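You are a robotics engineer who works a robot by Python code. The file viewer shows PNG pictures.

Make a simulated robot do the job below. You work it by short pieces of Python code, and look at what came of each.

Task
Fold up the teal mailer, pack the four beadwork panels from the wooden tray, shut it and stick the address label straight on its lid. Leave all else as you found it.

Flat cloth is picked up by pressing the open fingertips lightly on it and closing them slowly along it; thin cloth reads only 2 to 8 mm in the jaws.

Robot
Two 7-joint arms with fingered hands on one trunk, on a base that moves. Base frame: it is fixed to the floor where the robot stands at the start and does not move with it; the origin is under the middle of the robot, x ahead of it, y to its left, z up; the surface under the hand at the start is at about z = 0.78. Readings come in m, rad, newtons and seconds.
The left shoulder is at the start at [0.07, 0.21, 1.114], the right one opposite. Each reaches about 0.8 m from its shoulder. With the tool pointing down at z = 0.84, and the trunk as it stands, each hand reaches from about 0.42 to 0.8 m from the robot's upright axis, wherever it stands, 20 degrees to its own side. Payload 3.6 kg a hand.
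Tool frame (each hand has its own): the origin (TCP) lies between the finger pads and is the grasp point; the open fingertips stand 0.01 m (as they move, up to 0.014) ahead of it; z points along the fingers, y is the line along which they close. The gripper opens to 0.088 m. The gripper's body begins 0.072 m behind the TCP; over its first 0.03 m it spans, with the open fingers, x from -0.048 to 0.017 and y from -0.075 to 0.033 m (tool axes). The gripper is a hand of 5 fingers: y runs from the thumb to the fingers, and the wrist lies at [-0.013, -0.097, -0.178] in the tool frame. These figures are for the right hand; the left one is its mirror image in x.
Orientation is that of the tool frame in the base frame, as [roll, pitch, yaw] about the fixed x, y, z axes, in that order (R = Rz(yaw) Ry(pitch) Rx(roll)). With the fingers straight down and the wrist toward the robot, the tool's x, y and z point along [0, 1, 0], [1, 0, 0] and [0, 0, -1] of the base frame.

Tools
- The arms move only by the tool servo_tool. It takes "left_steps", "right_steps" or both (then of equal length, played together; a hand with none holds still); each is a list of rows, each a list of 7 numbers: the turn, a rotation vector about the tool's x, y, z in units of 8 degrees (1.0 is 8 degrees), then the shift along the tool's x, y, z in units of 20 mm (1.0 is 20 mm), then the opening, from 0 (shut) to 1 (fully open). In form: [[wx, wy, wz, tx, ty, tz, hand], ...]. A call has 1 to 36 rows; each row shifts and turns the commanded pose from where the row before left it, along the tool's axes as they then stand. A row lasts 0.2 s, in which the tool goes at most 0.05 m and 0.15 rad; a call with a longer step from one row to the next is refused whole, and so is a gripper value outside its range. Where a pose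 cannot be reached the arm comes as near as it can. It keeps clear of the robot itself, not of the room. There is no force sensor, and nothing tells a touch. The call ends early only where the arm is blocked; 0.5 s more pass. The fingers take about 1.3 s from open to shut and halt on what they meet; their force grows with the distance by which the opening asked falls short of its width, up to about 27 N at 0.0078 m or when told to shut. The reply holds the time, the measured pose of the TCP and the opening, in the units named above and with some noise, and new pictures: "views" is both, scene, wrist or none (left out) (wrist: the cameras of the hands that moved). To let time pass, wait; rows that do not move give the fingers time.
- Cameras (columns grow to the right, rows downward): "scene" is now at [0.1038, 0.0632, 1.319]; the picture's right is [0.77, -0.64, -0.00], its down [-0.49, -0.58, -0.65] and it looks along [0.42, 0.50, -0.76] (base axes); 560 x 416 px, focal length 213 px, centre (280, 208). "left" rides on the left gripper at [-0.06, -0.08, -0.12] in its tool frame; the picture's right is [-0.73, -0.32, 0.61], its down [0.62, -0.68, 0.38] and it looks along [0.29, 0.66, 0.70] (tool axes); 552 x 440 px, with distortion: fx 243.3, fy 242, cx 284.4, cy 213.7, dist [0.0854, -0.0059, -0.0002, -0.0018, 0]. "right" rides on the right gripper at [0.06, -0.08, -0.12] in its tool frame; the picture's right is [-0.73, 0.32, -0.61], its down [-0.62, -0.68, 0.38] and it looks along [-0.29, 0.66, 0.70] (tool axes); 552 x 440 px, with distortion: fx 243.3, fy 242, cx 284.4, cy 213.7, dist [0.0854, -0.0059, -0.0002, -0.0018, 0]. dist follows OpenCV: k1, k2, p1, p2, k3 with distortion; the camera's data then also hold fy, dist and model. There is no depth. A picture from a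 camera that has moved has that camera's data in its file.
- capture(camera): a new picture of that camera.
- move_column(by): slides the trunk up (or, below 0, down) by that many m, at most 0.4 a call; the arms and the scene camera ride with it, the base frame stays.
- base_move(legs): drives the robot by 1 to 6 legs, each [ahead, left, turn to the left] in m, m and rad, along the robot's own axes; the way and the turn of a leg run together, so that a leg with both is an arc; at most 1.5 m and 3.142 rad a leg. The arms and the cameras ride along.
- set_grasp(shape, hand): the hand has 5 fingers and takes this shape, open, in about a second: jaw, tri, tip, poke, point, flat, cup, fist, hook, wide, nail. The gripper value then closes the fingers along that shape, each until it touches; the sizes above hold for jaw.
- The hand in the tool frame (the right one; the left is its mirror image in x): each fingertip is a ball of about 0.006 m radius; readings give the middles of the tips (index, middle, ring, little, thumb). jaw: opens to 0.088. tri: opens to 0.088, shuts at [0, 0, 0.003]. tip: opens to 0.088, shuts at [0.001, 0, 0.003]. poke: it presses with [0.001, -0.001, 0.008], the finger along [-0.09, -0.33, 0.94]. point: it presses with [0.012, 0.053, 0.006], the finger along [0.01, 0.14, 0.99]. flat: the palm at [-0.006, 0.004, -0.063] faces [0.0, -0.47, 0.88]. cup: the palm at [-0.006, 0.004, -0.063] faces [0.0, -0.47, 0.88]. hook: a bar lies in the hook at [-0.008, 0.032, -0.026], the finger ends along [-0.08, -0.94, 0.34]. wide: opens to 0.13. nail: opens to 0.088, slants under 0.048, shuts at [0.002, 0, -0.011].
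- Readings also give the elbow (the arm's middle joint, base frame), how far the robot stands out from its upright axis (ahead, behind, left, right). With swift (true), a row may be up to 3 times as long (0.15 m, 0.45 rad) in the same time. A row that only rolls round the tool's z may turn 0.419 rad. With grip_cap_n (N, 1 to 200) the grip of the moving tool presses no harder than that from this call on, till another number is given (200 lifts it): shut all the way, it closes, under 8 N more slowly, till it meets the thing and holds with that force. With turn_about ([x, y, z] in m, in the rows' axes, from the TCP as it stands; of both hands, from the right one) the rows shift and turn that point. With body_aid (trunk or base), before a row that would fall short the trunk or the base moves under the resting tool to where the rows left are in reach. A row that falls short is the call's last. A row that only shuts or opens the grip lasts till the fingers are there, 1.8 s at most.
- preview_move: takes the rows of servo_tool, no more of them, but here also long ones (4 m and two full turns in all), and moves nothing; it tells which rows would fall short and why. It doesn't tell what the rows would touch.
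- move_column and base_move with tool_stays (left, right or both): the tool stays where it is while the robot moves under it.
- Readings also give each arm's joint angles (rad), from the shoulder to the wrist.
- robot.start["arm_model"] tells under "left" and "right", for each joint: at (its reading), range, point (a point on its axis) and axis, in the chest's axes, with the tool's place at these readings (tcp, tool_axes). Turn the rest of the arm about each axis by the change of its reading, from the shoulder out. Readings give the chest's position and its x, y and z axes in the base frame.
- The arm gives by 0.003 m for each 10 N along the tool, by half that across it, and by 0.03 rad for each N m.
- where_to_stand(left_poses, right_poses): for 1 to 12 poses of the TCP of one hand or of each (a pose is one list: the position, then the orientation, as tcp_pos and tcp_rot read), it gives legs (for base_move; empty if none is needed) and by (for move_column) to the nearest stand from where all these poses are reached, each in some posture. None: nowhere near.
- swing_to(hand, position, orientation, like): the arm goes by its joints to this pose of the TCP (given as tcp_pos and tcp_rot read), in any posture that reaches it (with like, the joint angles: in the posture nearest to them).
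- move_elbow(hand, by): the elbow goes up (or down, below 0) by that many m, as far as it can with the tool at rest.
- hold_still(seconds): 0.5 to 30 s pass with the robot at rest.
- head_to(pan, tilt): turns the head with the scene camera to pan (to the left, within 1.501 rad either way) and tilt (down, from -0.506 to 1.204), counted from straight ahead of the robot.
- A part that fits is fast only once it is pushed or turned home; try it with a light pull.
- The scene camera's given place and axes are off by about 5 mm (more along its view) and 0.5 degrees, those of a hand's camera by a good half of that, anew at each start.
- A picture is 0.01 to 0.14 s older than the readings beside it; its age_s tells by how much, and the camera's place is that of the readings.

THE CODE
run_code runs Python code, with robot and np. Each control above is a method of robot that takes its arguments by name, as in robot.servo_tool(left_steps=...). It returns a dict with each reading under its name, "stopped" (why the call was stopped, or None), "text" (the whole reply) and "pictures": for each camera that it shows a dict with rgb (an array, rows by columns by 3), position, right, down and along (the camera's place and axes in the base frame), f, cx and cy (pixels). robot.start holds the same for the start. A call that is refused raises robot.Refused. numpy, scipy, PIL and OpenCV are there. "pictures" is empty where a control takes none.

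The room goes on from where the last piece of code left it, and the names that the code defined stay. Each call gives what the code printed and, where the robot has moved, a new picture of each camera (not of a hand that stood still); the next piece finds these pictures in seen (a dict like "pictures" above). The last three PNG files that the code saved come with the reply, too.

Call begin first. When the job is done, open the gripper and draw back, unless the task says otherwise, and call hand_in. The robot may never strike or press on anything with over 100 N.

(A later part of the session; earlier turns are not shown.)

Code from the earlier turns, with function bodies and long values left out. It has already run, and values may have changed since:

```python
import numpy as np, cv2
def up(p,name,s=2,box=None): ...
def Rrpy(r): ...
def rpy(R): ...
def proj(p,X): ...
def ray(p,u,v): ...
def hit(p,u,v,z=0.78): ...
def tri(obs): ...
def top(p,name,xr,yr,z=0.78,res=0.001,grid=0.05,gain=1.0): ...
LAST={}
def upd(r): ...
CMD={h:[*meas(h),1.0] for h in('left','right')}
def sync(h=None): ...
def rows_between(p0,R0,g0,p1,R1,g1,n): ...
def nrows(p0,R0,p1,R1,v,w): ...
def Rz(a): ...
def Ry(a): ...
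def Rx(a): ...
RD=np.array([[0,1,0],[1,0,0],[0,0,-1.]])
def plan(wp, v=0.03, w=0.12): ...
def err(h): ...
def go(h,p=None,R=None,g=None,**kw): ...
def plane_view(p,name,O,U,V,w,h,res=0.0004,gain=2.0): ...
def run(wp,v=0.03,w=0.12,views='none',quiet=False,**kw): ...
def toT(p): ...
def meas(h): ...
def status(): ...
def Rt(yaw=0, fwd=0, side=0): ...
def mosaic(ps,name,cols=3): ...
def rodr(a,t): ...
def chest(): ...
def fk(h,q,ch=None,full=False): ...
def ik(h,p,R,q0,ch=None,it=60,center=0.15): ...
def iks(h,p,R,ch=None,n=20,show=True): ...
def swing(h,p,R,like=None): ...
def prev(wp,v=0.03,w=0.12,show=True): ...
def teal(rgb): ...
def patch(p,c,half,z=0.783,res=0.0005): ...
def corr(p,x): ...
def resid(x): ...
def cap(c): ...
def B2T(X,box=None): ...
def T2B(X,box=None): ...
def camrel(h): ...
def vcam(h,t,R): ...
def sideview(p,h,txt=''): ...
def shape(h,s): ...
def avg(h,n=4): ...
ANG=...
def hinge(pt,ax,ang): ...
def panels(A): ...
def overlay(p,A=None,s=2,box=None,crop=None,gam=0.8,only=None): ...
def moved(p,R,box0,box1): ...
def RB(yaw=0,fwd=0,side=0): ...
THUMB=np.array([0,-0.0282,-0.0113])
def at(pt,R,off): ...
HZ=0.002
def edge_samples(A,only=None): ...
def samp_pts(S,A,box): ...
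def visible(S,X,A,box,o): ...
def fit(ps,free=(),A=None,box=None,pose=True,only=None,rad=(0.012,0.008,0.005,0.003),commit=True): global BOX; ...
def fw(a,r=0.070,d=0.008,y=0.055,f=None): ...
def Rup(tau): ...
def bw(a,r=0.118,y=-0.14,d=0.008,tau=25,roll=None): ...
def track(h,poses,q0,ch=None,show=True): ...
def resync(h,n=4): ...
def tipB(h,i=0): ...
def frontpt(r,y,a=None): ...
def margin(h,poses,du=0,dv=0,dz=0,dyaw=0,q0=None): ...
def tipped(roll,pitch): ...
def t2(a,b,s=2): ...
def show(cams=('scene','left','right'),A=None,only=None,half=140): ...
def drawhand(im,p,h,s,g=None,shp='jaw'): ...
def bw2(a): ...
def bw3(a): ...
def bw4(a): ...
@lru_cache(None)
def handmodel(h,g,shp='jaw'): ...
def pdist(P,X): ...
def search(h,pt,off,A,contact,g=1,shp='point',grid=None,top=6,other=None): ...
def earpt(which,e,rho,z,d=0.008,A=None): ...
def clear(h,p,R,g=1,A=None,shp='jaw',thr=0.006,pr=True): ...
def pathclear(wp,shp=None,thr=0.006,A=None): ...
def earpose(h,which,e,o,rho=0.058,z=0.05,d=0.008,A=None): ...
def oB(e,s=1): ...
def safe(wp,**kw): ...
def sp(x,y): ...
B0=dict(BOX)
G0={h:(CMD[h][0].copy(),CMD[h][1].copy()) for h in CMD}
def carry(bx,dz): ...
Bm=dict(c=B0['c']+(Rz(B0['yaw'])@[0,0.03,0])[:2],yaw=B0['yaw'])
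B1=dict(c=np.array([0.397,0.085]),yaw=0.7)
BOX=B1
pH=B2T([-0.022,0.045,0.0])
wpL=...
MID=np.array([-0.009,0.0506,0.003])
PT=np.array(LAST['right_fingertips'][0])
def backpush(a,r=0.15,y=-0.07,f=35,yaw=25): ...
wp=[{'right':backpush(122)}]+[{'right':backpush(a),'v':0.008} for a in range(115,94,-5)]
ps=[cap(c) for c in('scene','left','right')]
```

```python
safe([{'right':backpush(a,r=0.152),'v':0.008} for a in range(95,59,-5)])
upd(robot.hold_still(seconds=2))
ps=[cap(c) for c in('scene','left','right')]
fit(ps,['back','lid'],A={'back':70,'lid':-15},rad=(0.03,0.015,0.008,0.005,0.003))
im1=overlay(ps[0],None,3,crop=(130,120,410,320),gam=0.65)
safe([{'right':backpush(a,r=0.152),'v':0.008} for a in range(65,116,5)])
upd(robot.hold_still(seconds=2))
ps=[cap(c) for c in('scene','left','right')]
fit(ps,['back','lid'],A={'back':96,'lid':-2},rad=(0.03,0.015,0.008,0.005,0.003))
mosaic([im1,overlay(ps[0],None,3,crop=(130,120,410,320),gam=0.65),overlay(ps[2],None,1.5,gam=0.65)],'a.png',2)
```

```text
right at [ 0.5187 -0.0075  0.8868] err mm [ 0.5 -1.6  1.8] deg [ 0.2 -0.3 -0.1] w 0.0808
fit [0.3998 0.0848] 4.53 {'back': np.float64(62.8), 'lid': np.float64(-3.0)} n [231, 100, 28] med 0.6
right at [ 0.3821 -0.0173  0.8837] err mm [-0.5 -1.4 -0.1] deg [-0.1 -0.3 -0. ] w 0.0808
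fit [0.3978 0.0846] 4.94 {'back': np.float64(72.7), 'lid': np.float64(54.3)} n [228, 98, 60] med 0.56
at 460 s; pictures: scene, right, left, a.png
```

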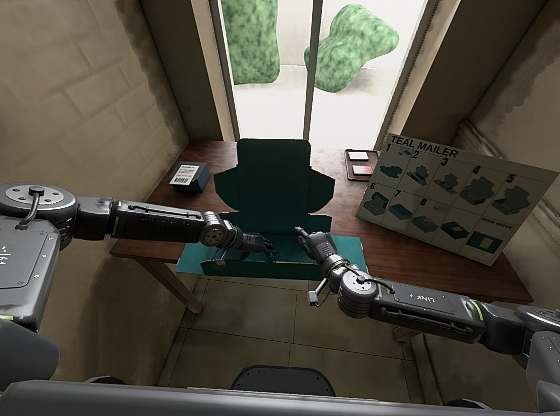

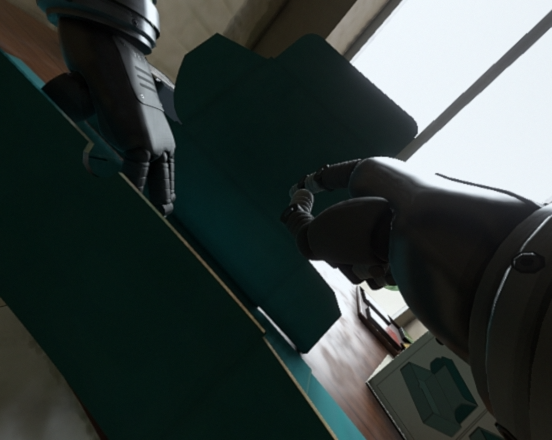

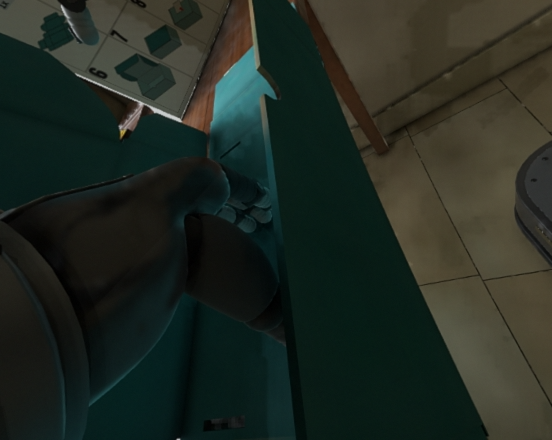

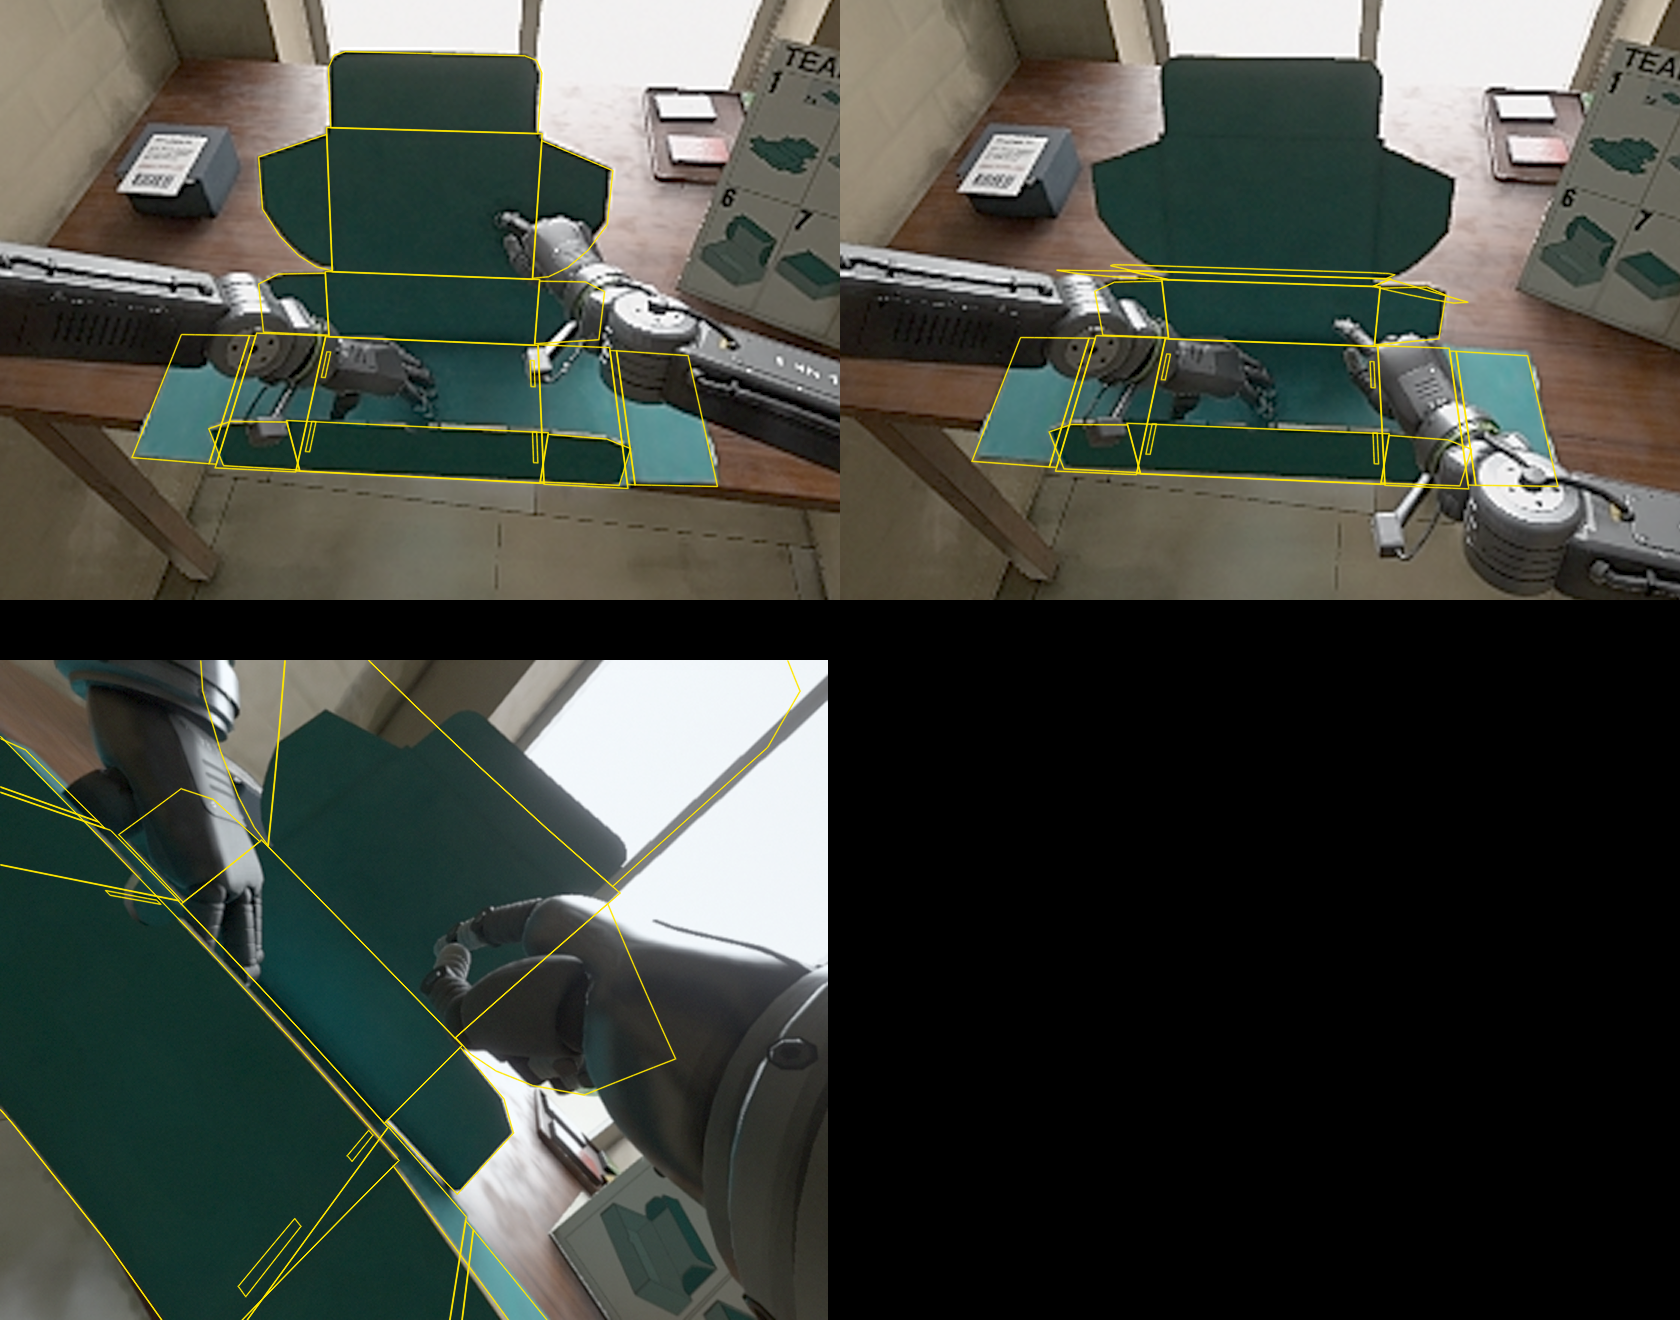

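```python
fit(ps,['back','lid'],A={'back':72,'lid':-3},rad=(0.015,0.008,0.005,0.003))
IDX=np.array([0.0047,0.0483,0.002])
safe([{'right':(B2T([-0.02,-0.2,0.15]),RB(50,40),None)}])
shape('right','jaw')
pH=B2T([0.024,0.24,0.0]);Rh=Rz(BOX['yaw'])@Rx(-8)@RD
wpL=[{'left':(CMD['left'][0]+[0,0,0.03],None,None),'v':0.01},{'left':(B2T([-0.01,0.16,0.05]),None,0.8)},{'left':(B2T([0.0,0.26,0.06]),RB(-60),None)},{'left':(pH+[0,0.02,0.05],Rh,None)},{'left':(pH+[0,0,0.03],Rh,None)},{'left':(pH+[0,0,0.005],Rh,None),'v':0.005}]
pathclear(wpL,thr=0.012)
wpR=[{'right':bw(60,r=0.122,y=-0.23,tau=-5)},{'right':bw(60,r=0.122,y=-0.112,tau=-5),'v':0.015}]
pathclear(wpR,thr=0.012);print(prev(wpL),prev(wpR))
```

```text
fit [0.398  0.0846] 4.79 {'back': np.float64(70.6), 'lid': np.float64(-2.6)} n [221, 98, 78] med 0.6
right at [ 0.3942 -0.1178  0.9289] err mm [-0.6 -1.5 -1.1] deg [-0.3 -0.   0. ] w 0.0808
left 34 {'ring-inL': (-7, 33), 'thumb-inL': (-7, 33), 'middle-inL': (-6, 33), 'index-inL': (-6, 33), 'middle-table': (-5, 33), 'ring-table': (-4, 33), 'thumb-table': (-3, 33), 'index-table': (-2, 33), 'middle-base': (2, 0), 'index-base': (3, 0), 'thumb-base': (4, 0), 'little-inL': (4, 33), 'ring-base': (5, 0), 'little-table': (8, 33)}
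right 25 {'thenar-dustR': (-8, 24), 'palm-earBR': (-1, 24), 'little-earBR': (5, 22), 'ring-earBR': (12, 22)}
True True
at 463 s; pictures: scene, right
```

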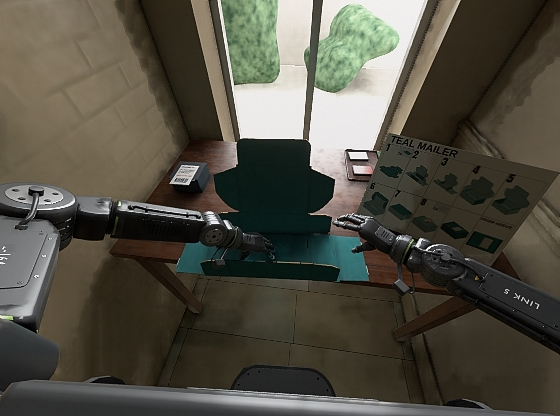

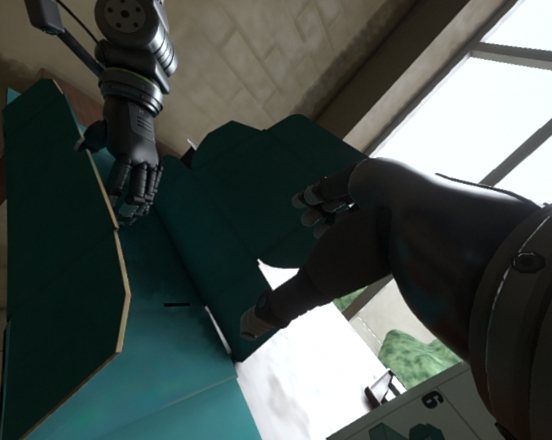

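```python
import inspect
status()
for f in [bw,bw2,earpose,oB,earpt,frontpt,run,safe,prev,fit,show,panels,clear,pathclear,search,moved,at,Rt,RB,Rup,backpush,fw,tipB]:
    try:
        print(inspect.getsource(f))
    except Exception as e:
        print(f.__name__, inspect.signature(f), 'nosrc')
print(BOX,ANG)
print(wpL); print(wpR)
```

```text
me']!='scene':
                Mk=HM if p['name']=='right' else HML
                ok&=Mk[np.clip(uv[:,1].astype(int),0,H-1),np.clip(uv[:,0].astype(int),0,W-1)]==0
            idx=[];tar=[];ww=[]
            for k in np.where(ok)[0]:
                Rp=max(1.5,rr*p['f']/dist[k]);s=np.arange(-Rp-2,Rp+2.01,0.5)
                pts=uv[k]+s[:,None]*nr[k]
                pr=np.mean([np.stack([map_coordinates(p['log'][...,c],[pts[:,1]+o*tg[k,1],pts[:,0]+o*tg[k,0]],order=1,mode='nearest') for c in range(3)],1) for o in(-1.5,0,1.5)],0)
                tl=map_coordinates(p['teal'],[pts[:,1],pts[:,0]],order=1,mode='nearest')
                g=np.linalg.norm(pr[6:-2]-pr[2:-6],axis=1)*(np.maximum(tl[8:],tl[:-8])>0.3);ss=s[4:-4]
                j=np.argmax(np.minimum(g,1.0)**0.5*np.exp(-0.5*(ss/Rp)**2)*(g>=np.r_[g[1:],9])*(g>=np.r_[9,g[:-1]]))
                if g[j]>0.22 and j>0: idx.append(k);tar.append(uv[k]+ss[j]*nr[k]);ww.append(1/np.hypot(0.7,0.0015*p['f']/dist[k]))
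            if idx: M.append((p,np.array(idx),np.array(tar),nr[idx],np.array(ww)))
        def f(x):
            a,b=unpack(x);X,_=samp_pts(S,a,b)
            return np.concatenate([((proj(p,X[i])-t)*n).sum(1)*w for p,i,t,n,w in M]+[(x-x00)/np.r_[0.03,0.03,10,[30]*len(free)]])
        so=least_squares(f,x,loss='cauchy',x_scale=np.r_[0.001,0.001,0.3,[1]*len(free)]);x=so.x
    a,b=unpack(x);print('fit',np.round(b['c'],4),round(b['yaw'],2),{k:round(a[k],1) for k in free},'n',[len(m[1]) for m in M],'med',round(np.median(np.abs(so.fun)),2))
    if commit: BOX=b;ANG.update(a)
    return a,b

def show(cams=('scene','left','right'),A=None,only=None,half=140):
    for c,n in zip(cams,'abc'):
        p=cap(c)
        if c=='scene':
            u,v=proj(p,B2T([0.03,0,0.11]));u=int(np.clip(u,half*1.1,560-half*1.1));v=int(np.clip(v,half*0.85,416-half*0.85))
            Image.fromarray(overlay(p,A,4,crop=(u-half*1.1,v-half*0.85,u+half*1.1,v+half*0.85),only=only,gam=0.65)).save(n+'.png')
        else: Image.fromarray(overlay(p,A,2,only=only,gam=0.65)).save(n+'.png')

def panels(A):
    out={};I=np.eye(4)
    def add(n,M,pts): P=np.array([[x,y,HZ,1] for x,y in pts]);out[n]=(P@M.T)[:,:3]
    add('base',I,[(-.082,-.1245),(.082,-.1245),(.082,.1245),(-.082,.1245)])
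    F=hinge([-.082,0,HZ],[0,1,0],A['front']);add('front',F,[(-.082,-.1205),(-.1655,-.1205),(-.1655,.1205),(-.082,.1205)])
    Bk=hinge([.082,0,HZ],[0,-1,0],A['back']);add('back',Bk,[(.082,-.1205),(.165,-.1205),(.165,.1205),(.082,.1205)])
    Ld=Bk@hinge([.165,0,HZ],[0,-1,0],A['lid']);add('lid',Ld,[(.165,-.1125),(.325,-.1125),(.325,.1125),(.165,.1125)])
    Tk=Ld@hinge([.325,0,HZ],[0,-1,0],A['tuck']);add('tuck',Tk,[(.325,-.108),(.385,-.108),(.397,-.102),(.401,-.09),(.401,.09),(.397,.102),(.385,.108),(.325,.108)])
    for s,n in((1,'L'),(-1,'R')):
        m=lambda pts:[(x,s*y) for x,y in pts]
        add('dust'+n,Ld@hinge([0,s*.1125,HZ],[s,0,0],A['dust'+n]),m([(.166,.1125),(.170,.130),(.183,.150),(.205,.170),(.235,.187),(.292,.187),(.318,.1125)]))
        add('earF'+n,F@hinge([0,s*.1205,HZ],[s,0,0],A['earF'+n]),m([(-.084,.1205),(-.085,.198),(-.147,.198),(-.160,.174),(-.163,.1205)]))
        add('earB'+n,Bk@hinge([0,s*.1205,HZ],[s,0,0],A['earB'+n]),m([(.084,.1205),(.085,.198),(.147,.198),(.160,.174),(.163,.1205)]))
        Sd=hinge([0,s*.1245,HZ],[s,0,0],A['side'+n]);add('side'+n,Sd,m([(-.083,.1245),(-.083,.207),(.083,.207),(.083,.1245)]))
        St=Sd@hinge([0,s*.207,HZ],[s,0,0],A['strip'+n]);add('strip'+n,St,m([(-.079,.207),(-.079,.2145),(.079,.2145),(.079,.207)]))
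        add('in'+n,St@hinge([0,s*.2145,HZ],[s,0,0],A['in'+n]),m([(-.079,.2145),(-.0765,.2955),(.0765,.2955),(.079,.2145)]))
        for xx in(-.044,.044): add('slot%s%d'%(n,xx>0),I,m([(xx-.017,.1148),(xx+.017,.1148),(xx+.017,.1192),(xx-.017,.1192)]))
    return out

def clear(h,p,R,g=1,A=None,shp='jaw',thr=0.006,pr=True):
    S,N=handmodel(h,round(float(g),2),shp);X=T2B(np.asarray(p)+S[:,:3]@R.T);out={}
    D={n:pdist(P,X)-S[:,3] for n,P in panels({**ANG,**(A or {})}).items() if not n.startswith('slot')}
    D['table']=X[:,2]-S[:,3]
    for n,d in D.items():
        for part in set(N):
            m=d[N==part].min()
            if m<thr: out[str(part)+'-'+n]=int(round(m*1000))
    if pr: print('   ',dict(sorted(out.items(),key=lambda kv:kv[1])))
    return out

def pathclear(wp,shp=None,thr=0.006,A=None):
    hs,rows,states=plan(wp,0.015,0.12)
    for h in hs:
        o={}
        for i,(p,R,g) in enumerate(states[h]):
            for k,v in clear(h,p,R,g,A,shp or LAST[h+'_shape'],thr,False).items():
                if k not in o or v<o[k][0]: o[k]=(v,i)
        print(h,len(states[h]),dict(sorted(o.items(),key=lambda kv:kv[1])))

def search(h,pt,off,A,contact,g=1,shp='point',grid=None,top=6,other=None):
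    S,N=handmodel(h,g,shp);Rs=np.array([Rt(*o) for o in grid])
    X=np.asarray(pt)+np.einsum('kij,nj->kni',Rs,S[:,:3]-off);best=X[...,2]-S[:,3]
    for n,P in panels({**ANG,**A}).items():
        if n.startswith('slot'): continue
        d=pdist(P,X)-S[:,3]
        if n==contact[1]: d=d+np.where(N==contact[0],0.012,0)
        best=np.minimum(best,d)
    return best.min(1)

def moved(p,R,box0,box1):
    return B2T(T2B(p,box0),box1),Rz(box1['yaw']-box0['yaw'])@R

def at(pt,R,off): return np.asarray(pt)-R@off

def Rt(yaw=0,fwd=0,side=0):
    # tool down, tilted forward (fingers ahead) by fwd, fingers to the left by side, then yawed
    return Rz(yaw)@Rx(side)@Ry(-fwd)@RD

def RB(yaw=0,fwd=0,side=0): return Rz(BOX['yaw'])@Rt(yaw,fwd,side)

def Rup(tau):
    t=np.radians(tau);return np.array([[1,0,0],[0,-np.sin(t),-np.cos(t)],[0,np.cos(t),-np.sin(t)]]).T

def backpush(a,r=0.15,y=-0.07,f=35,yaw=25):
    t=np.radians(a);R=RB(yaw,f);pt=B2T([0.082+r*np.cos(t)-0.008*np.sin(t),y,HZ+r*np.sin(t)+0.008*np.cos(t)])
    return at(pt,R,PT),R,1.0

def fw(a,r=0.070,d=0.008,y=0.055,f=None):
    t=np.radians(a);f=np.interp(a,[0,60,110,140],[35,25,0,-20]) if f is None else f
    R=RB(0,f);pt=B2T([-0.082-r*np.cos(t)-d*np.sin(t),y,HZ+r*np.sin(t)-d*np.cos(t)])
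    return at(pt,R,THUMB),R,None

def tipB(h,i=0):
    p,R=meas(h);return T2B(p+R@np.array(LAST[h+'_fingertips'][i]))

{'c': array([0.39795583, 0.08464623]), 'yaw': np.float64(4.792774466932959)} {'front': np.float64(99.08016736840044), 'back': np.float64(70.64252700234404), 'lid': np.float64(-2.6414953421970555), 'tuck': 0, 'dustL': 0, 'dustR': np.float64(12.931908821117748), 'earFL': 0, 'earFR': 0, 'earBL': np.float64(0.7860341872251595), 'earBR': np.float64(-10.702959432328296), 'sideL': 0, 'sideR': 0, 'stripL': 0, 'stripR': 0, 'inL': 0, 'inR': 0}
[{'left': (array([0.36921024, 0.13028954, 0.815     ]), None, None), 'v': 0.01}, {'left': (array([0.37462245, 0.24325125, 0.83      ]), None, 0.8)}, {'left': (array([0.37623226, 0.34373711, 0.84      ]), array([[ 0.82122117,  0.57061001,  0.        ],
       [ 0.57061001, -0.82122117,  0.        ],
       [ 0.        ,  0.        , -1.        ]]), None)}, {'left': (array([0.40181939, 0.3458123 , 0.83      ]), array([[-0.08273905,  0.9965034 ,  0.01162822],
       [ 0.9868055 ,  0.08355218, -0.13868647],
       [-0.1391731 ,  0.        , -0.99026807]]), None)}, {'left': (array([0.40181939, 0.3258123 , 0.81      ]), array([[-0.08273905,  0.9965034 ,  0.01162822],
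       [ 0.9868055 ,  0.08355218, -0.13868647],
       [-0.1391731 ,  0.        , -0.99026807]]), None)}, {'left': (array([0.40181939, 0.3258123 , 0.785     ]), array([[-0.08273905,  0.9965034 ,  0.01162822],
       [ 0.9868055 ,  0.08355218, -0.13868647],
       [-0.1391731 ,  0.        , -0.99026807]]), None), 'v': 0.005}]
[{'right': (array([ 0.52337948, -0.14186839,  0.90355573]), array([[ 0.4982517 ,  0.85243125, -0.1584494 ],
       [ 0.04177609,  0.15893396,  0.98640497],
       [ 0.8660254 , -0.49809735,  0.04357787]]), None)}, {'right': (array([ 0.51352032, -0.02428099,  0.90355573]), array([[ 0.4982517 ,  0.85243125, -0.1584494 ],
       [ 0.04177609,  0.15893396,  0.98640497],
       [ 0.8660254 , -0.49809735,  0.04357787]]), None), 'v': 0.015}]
at 463 s; pictures: none, as the robot has not moved
```

```python
status()
```

```text
left [0.3718 0.1285 0.7916] z [ 0.01 -0.01 -1.  ] y [ 0.33 -0.94  0.01] w 0.0879 jaw q [1.431, 0.716, -2.149, 1.758, 1.593, -0.304, -0.405] elbow [0.214 0.415 1.146]
right [ 0.3943 -0.1187  0.9295] z [ 0.37  0.52 -0.77] y [0.44 0.63 0.64] w 0.0844 jaw q [0.237, 1.215, -0.754, 2.128, -0.836, 0.08, 1.819] elbow [ 0.095 -0.481  1.077]
base [-0.065 -0.005  0.   ] 4.7 chest z 1.1959 out [0.501, 0.267, 0.47, 0.566]
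at 463 s; pictures: none, as the robot has not moved
```

```python
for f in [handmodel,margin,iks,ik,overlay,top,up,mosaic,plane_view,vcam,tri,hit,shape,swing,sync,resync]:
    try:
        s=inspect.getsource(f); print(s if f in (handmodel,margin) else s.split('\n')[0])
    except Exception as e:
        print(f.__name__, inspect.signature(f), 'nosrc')
print(THUMB,IDX,PT,MID,HZ)
show()
```

```text
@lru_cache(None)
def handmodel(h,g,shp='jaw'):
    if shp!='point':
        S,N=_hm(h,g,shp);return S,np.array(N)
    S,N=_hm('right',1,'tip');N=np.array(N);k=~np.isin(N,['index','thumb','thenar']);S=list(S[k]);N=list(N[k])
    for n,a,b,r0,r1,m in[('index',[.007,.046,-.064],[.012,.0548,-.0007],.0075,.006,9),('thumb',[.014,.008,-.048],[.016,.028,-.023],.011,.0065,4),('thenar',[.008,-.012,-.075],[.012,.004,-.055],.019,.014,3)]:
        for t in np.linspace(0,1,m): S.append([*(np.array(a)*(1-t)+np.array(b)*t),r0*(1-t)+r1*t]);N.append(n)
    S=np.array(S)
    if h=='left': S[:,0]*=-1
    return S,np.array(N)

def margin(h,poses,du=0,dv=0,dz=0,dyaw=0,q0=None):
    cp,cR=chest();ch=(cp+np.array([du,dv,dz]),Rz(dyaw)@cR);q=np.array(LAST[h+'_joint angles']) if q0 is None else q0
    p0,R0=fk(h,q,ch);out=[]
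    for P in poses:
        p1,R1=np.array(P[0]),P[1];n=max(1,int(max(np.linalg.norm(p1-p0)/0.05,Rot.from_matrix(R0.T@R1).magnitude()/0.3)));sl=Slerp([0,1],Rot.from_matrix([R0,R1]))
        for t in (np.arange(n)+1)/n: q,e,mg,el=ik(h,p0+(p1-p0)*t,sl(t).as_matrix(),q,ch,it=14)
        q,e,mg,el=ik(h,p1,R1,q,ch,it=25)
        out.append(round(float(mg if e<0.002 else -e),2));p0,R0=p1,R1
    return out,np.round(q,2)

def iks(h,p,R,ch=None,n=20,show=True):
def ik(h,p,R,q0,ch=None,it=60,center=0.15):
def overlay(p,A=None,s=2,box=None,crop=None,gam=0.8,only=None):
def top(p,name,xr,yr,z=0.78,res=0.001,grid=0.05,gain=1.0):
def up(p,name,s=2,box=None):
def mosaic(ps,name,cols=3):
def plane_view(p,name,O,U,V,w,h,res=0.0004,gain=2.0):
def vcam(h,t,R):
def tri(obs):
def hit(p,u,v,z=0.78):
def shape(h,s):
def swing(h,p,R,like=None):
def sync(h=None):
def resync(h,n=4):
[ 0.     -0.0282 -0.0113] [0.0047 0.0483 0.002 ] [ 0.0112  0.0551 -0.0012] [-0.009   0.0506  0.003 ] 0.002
at 463 s; pictures: a.png, b.png, c.png
```

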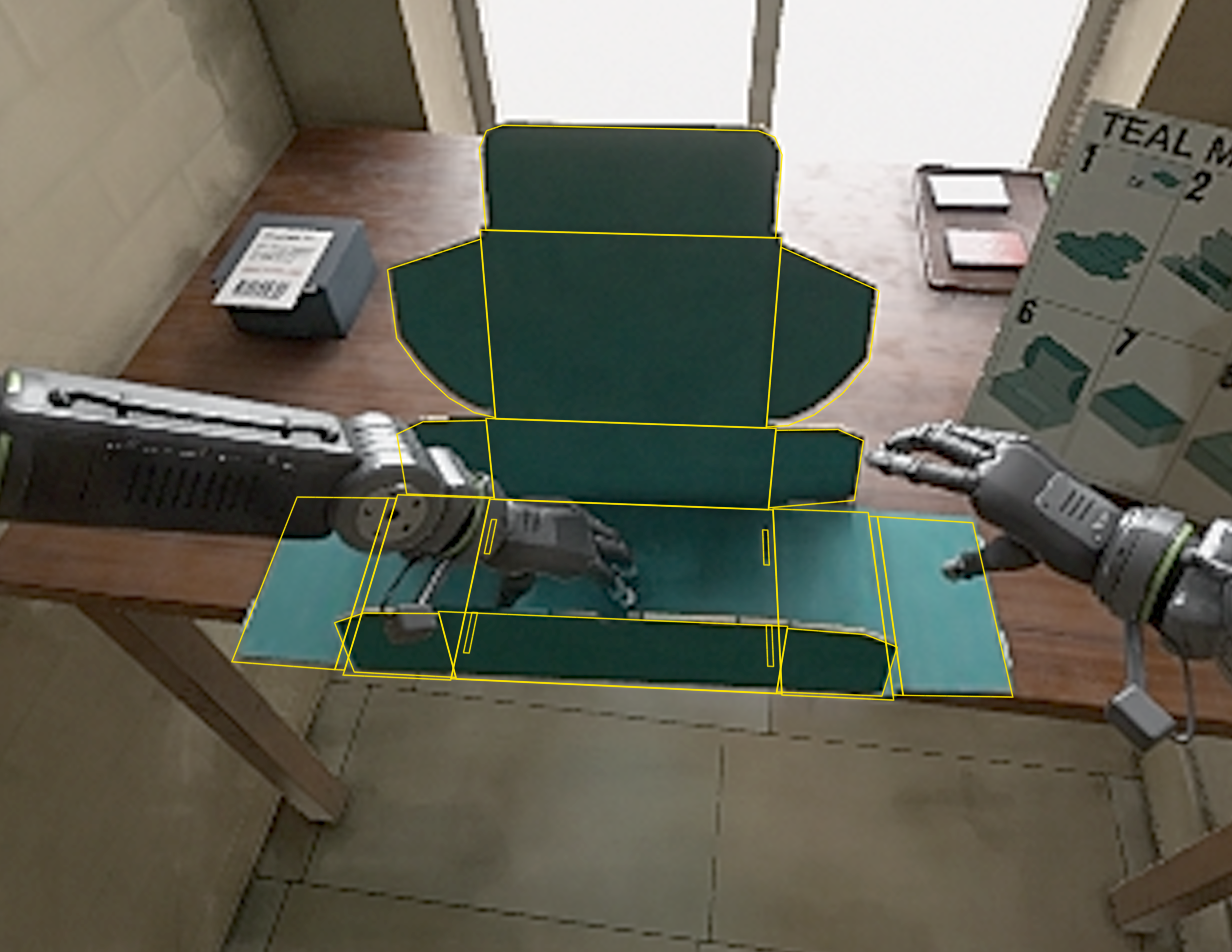

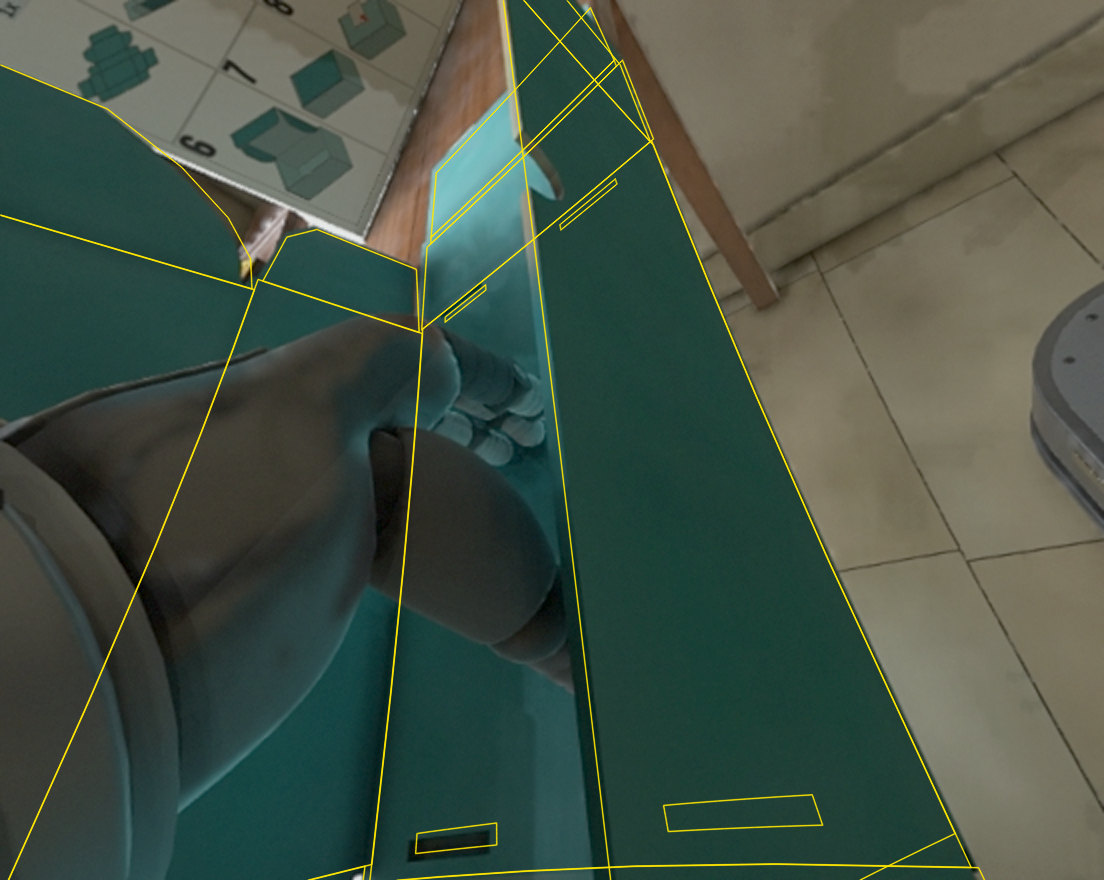

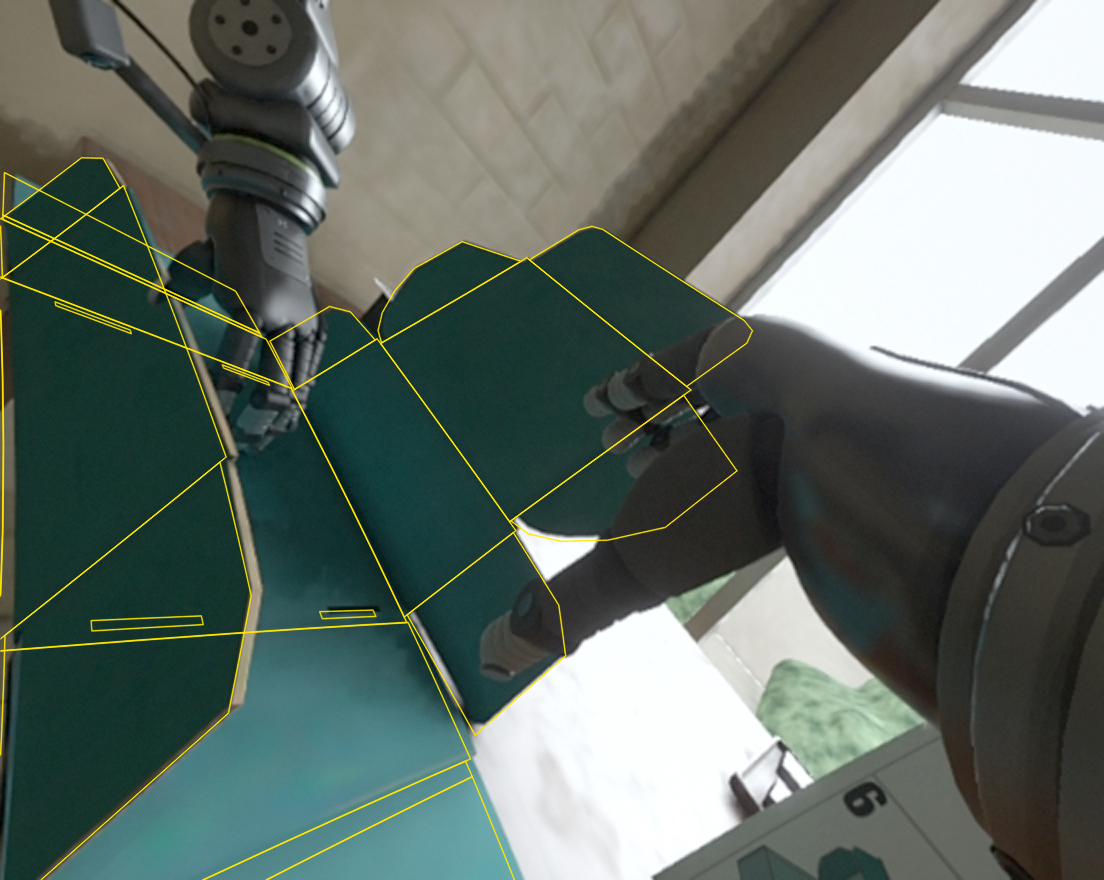

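```python
safe(wpL)
for a,y,tau in[(60,-0.112,-5),(66,-0.112,-5),(68,-0.12,-5),(66,-0.12,-8),(68,-0.112,-8)]:
    print(a,y,tau,end='');clear('right',*bw(a,r=.122,y=y,tau=tau)[:2])
wpR=[{'right':bw(66,r=.122,y=-0.23,tau=-5)},{'right':bw(66,r=.122,y=-0.114,tau=-5),'v':0.015}]
pathclear(wpR);print(prev(wpR))
ps=[cap(c) for c in('scene','left','right')]
fit(ps,['front','back','lid','dustR','earBR'],commit=True)
```

```text
left at [0.4033 0.3255 0.7918] err mm [ 1.5 -0.3  6.8] deg [ 0.2 -1.   0.1] w 0.0698
60 -0.112 -5    {'thenar-dustR': -8, 'palm-earBR': -1}
66 -0.112 -5    {'palm-earBR': -4, 'little-earBR': -1, 'thenar-dustR': 1}
68 -0.12 -5    {'little-earBR': -4, 'palm-earBR': 0}
66 -0.12 -8    {'palm-earBR': 0, 'little-earBR': 1, 'thenar-dustR': 5}
68 -0.112 -8    {'palm-earBR': -4, 'little-earBR': 0, 'thenar-dustR': 3, 'middle-lid': 6, 'middle-dustR': 6}
right 24 {'palm-earBR': (-3, 23), 'little-earBR': (-2, 22), 'thenar-dustR': (2, 23)}
True
fit [0.4013 0.0829] 4.65 {'front': np.float64(97.4), 'back': np.float64(72.5), 'lid': np.float64(-4.3), 'dustR': np.float64(-7.1), 'earBR': np.float64(-14.5)} n [301, 47, 178] med 0.5
at 468 s; pictures: scene, right, left
```

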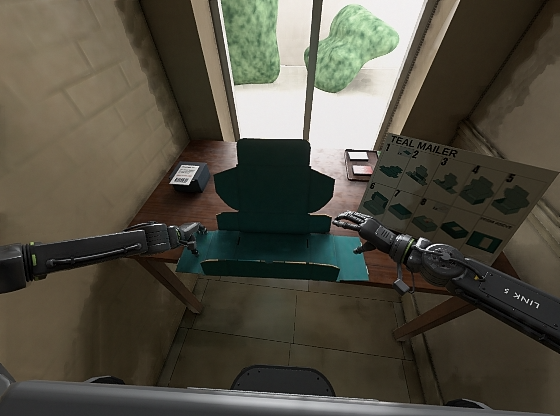

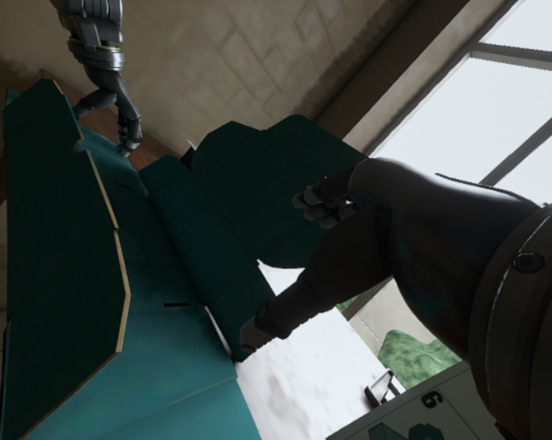

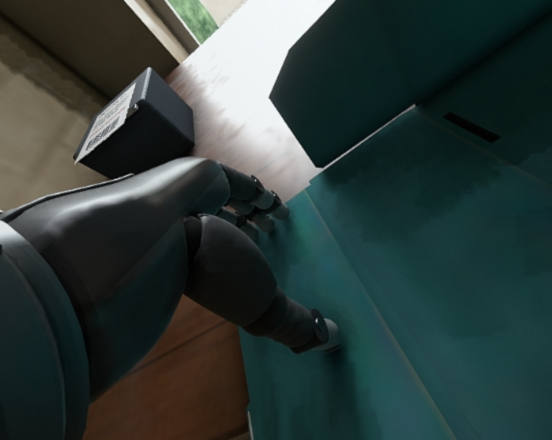

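```python
ANG['dustR']=5;ANG['earBR']=-12
for a,r,y,tau in[(64,.126,-0.118,-5),(63,.125,-0.116,-6),(62,.126,-0.116,-6)]:
    print(a,y,tau,end='');clear('right',*bw(a,r=r,y=y,tau=tau)[:2])
wpR=[{'right':bw(64,r=.126,y=-0.23,tau=-6)},{'right':bw(64,r=.126,y=-0.116,tau=-6),'v':0.015}]
pathclear(wpR);safe(wpR)
show()
```

```text
64 -0.118 -5    {'thenar-dustR': 3, 'palm-earBR': 3, 'little-earBR': 4}
63 -0.116 -6    {'thenar-dustR': 0, 'palm-earBR': 2, 'little-earBR': 6}
62 -0.116 -6    {'thenar-dustR': -2, 'palm-earBR': 3}
right 25 {'thenar-dustR': (1, 24), 'palm-earBR': (2, 24), 'little-earBR': (3, 23)}
right at [ 0.5113 -0.0327  0.9079] err mm [ 1.  -1.  -0.6] deg [ 0.2 -0.4  0.3] w 0.0878
at 475 s; pictures: scene, right, a.png, b.png, c.png
```

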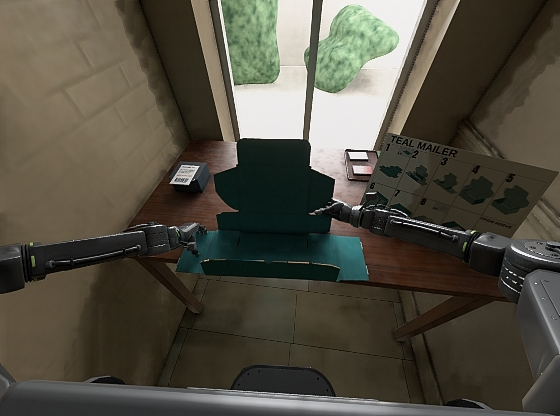

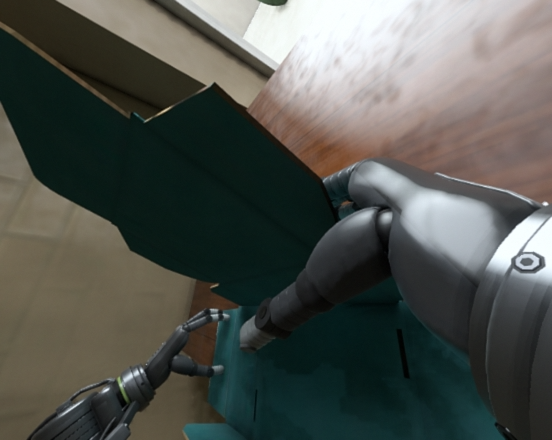

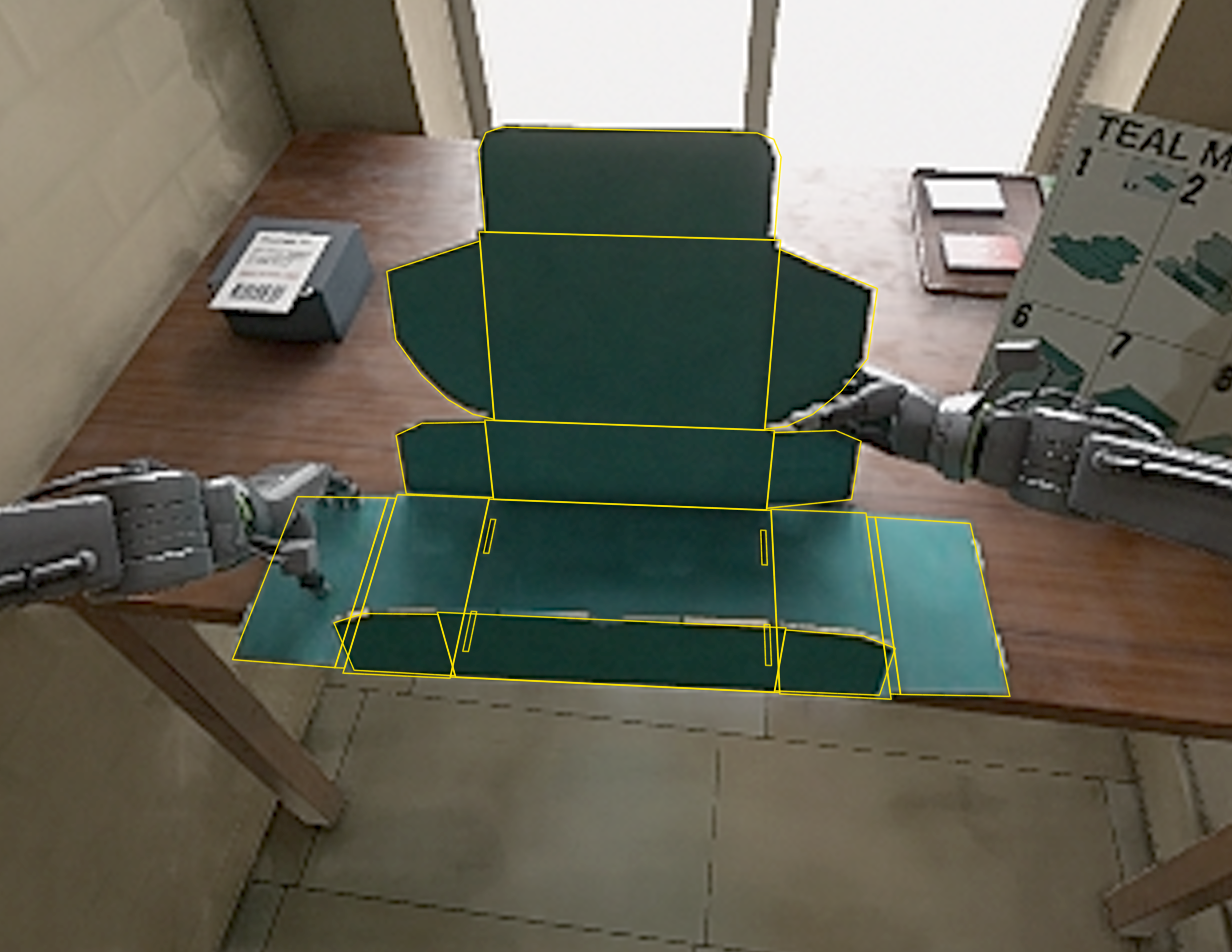

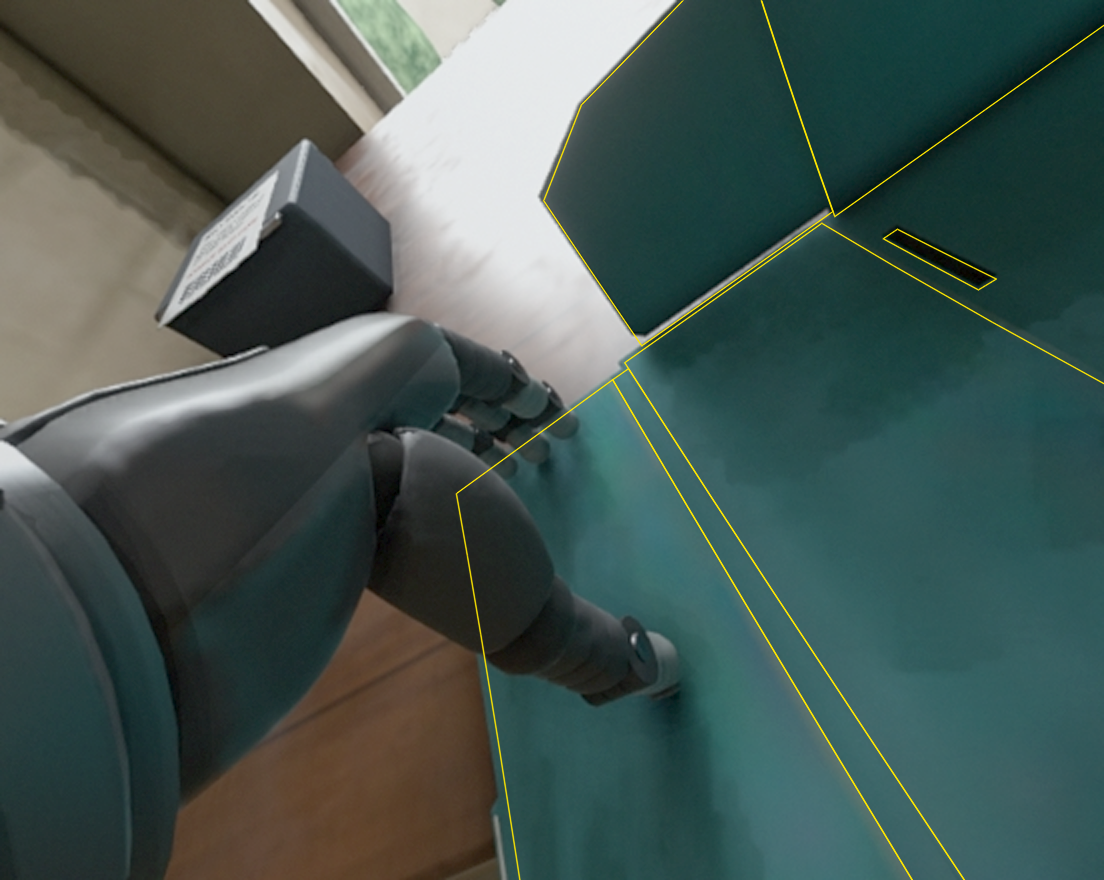

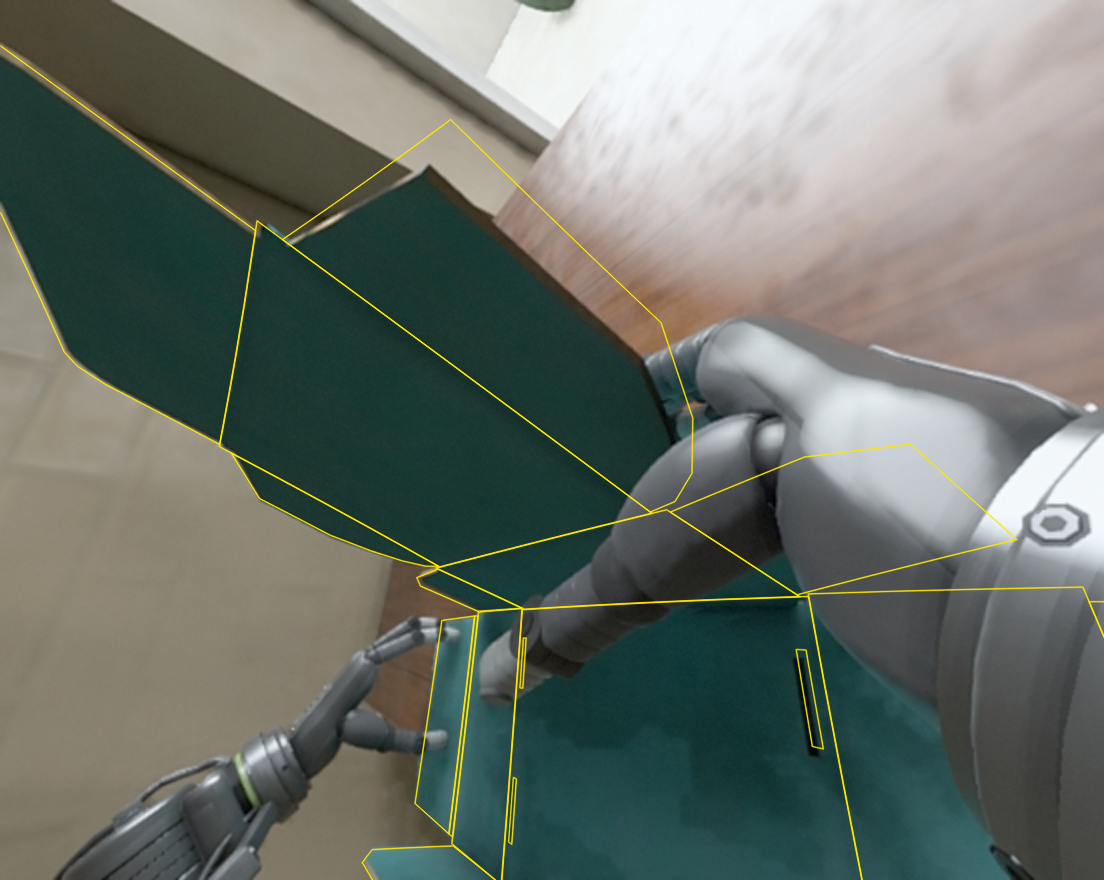

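```python
ANG['dustR']=17
ps=[cap(c) for c in('scene','left','right')]
fit(ps,['front','back','lid','dustR'],commit=True)
wp=[{'right':bw2(a)} for a in(68,74,80,86,92,98,105)]
safe(wp,v=0.025,w=0.15)
ANG['back']=104;ANG['lid']=0
ps=[cap(c) for c in('scene','left','right')]
fit(ps,['front','back','lid','dustR'],commit=True);show()
```

```text
fit [0.4021 0.0826] 4.79 {'front': np.float64(96.5), 'back': np.float64(73.3), 'lid': np.float64(-5.7), 'dustR': np.float64(16.1)} n [296, 62, 93] med 0.56
right at [ 0.4291 -0.0449  0.8874] err mm [-0.6 -1.3  3.5] deg [ 0.1 -1.1 -0.2] w 0.0879
fit [0.4018 0.0834] 4.67 {'front': np.float64(98.4), 'back': np.float64(101.5), 'lid': np.float64(2.6), 'dustR': np.float64(15.2)} n [299, 45, 171] med 0.56
at 477 s; pictures: scene, right, a.png, b.png, c.png
```

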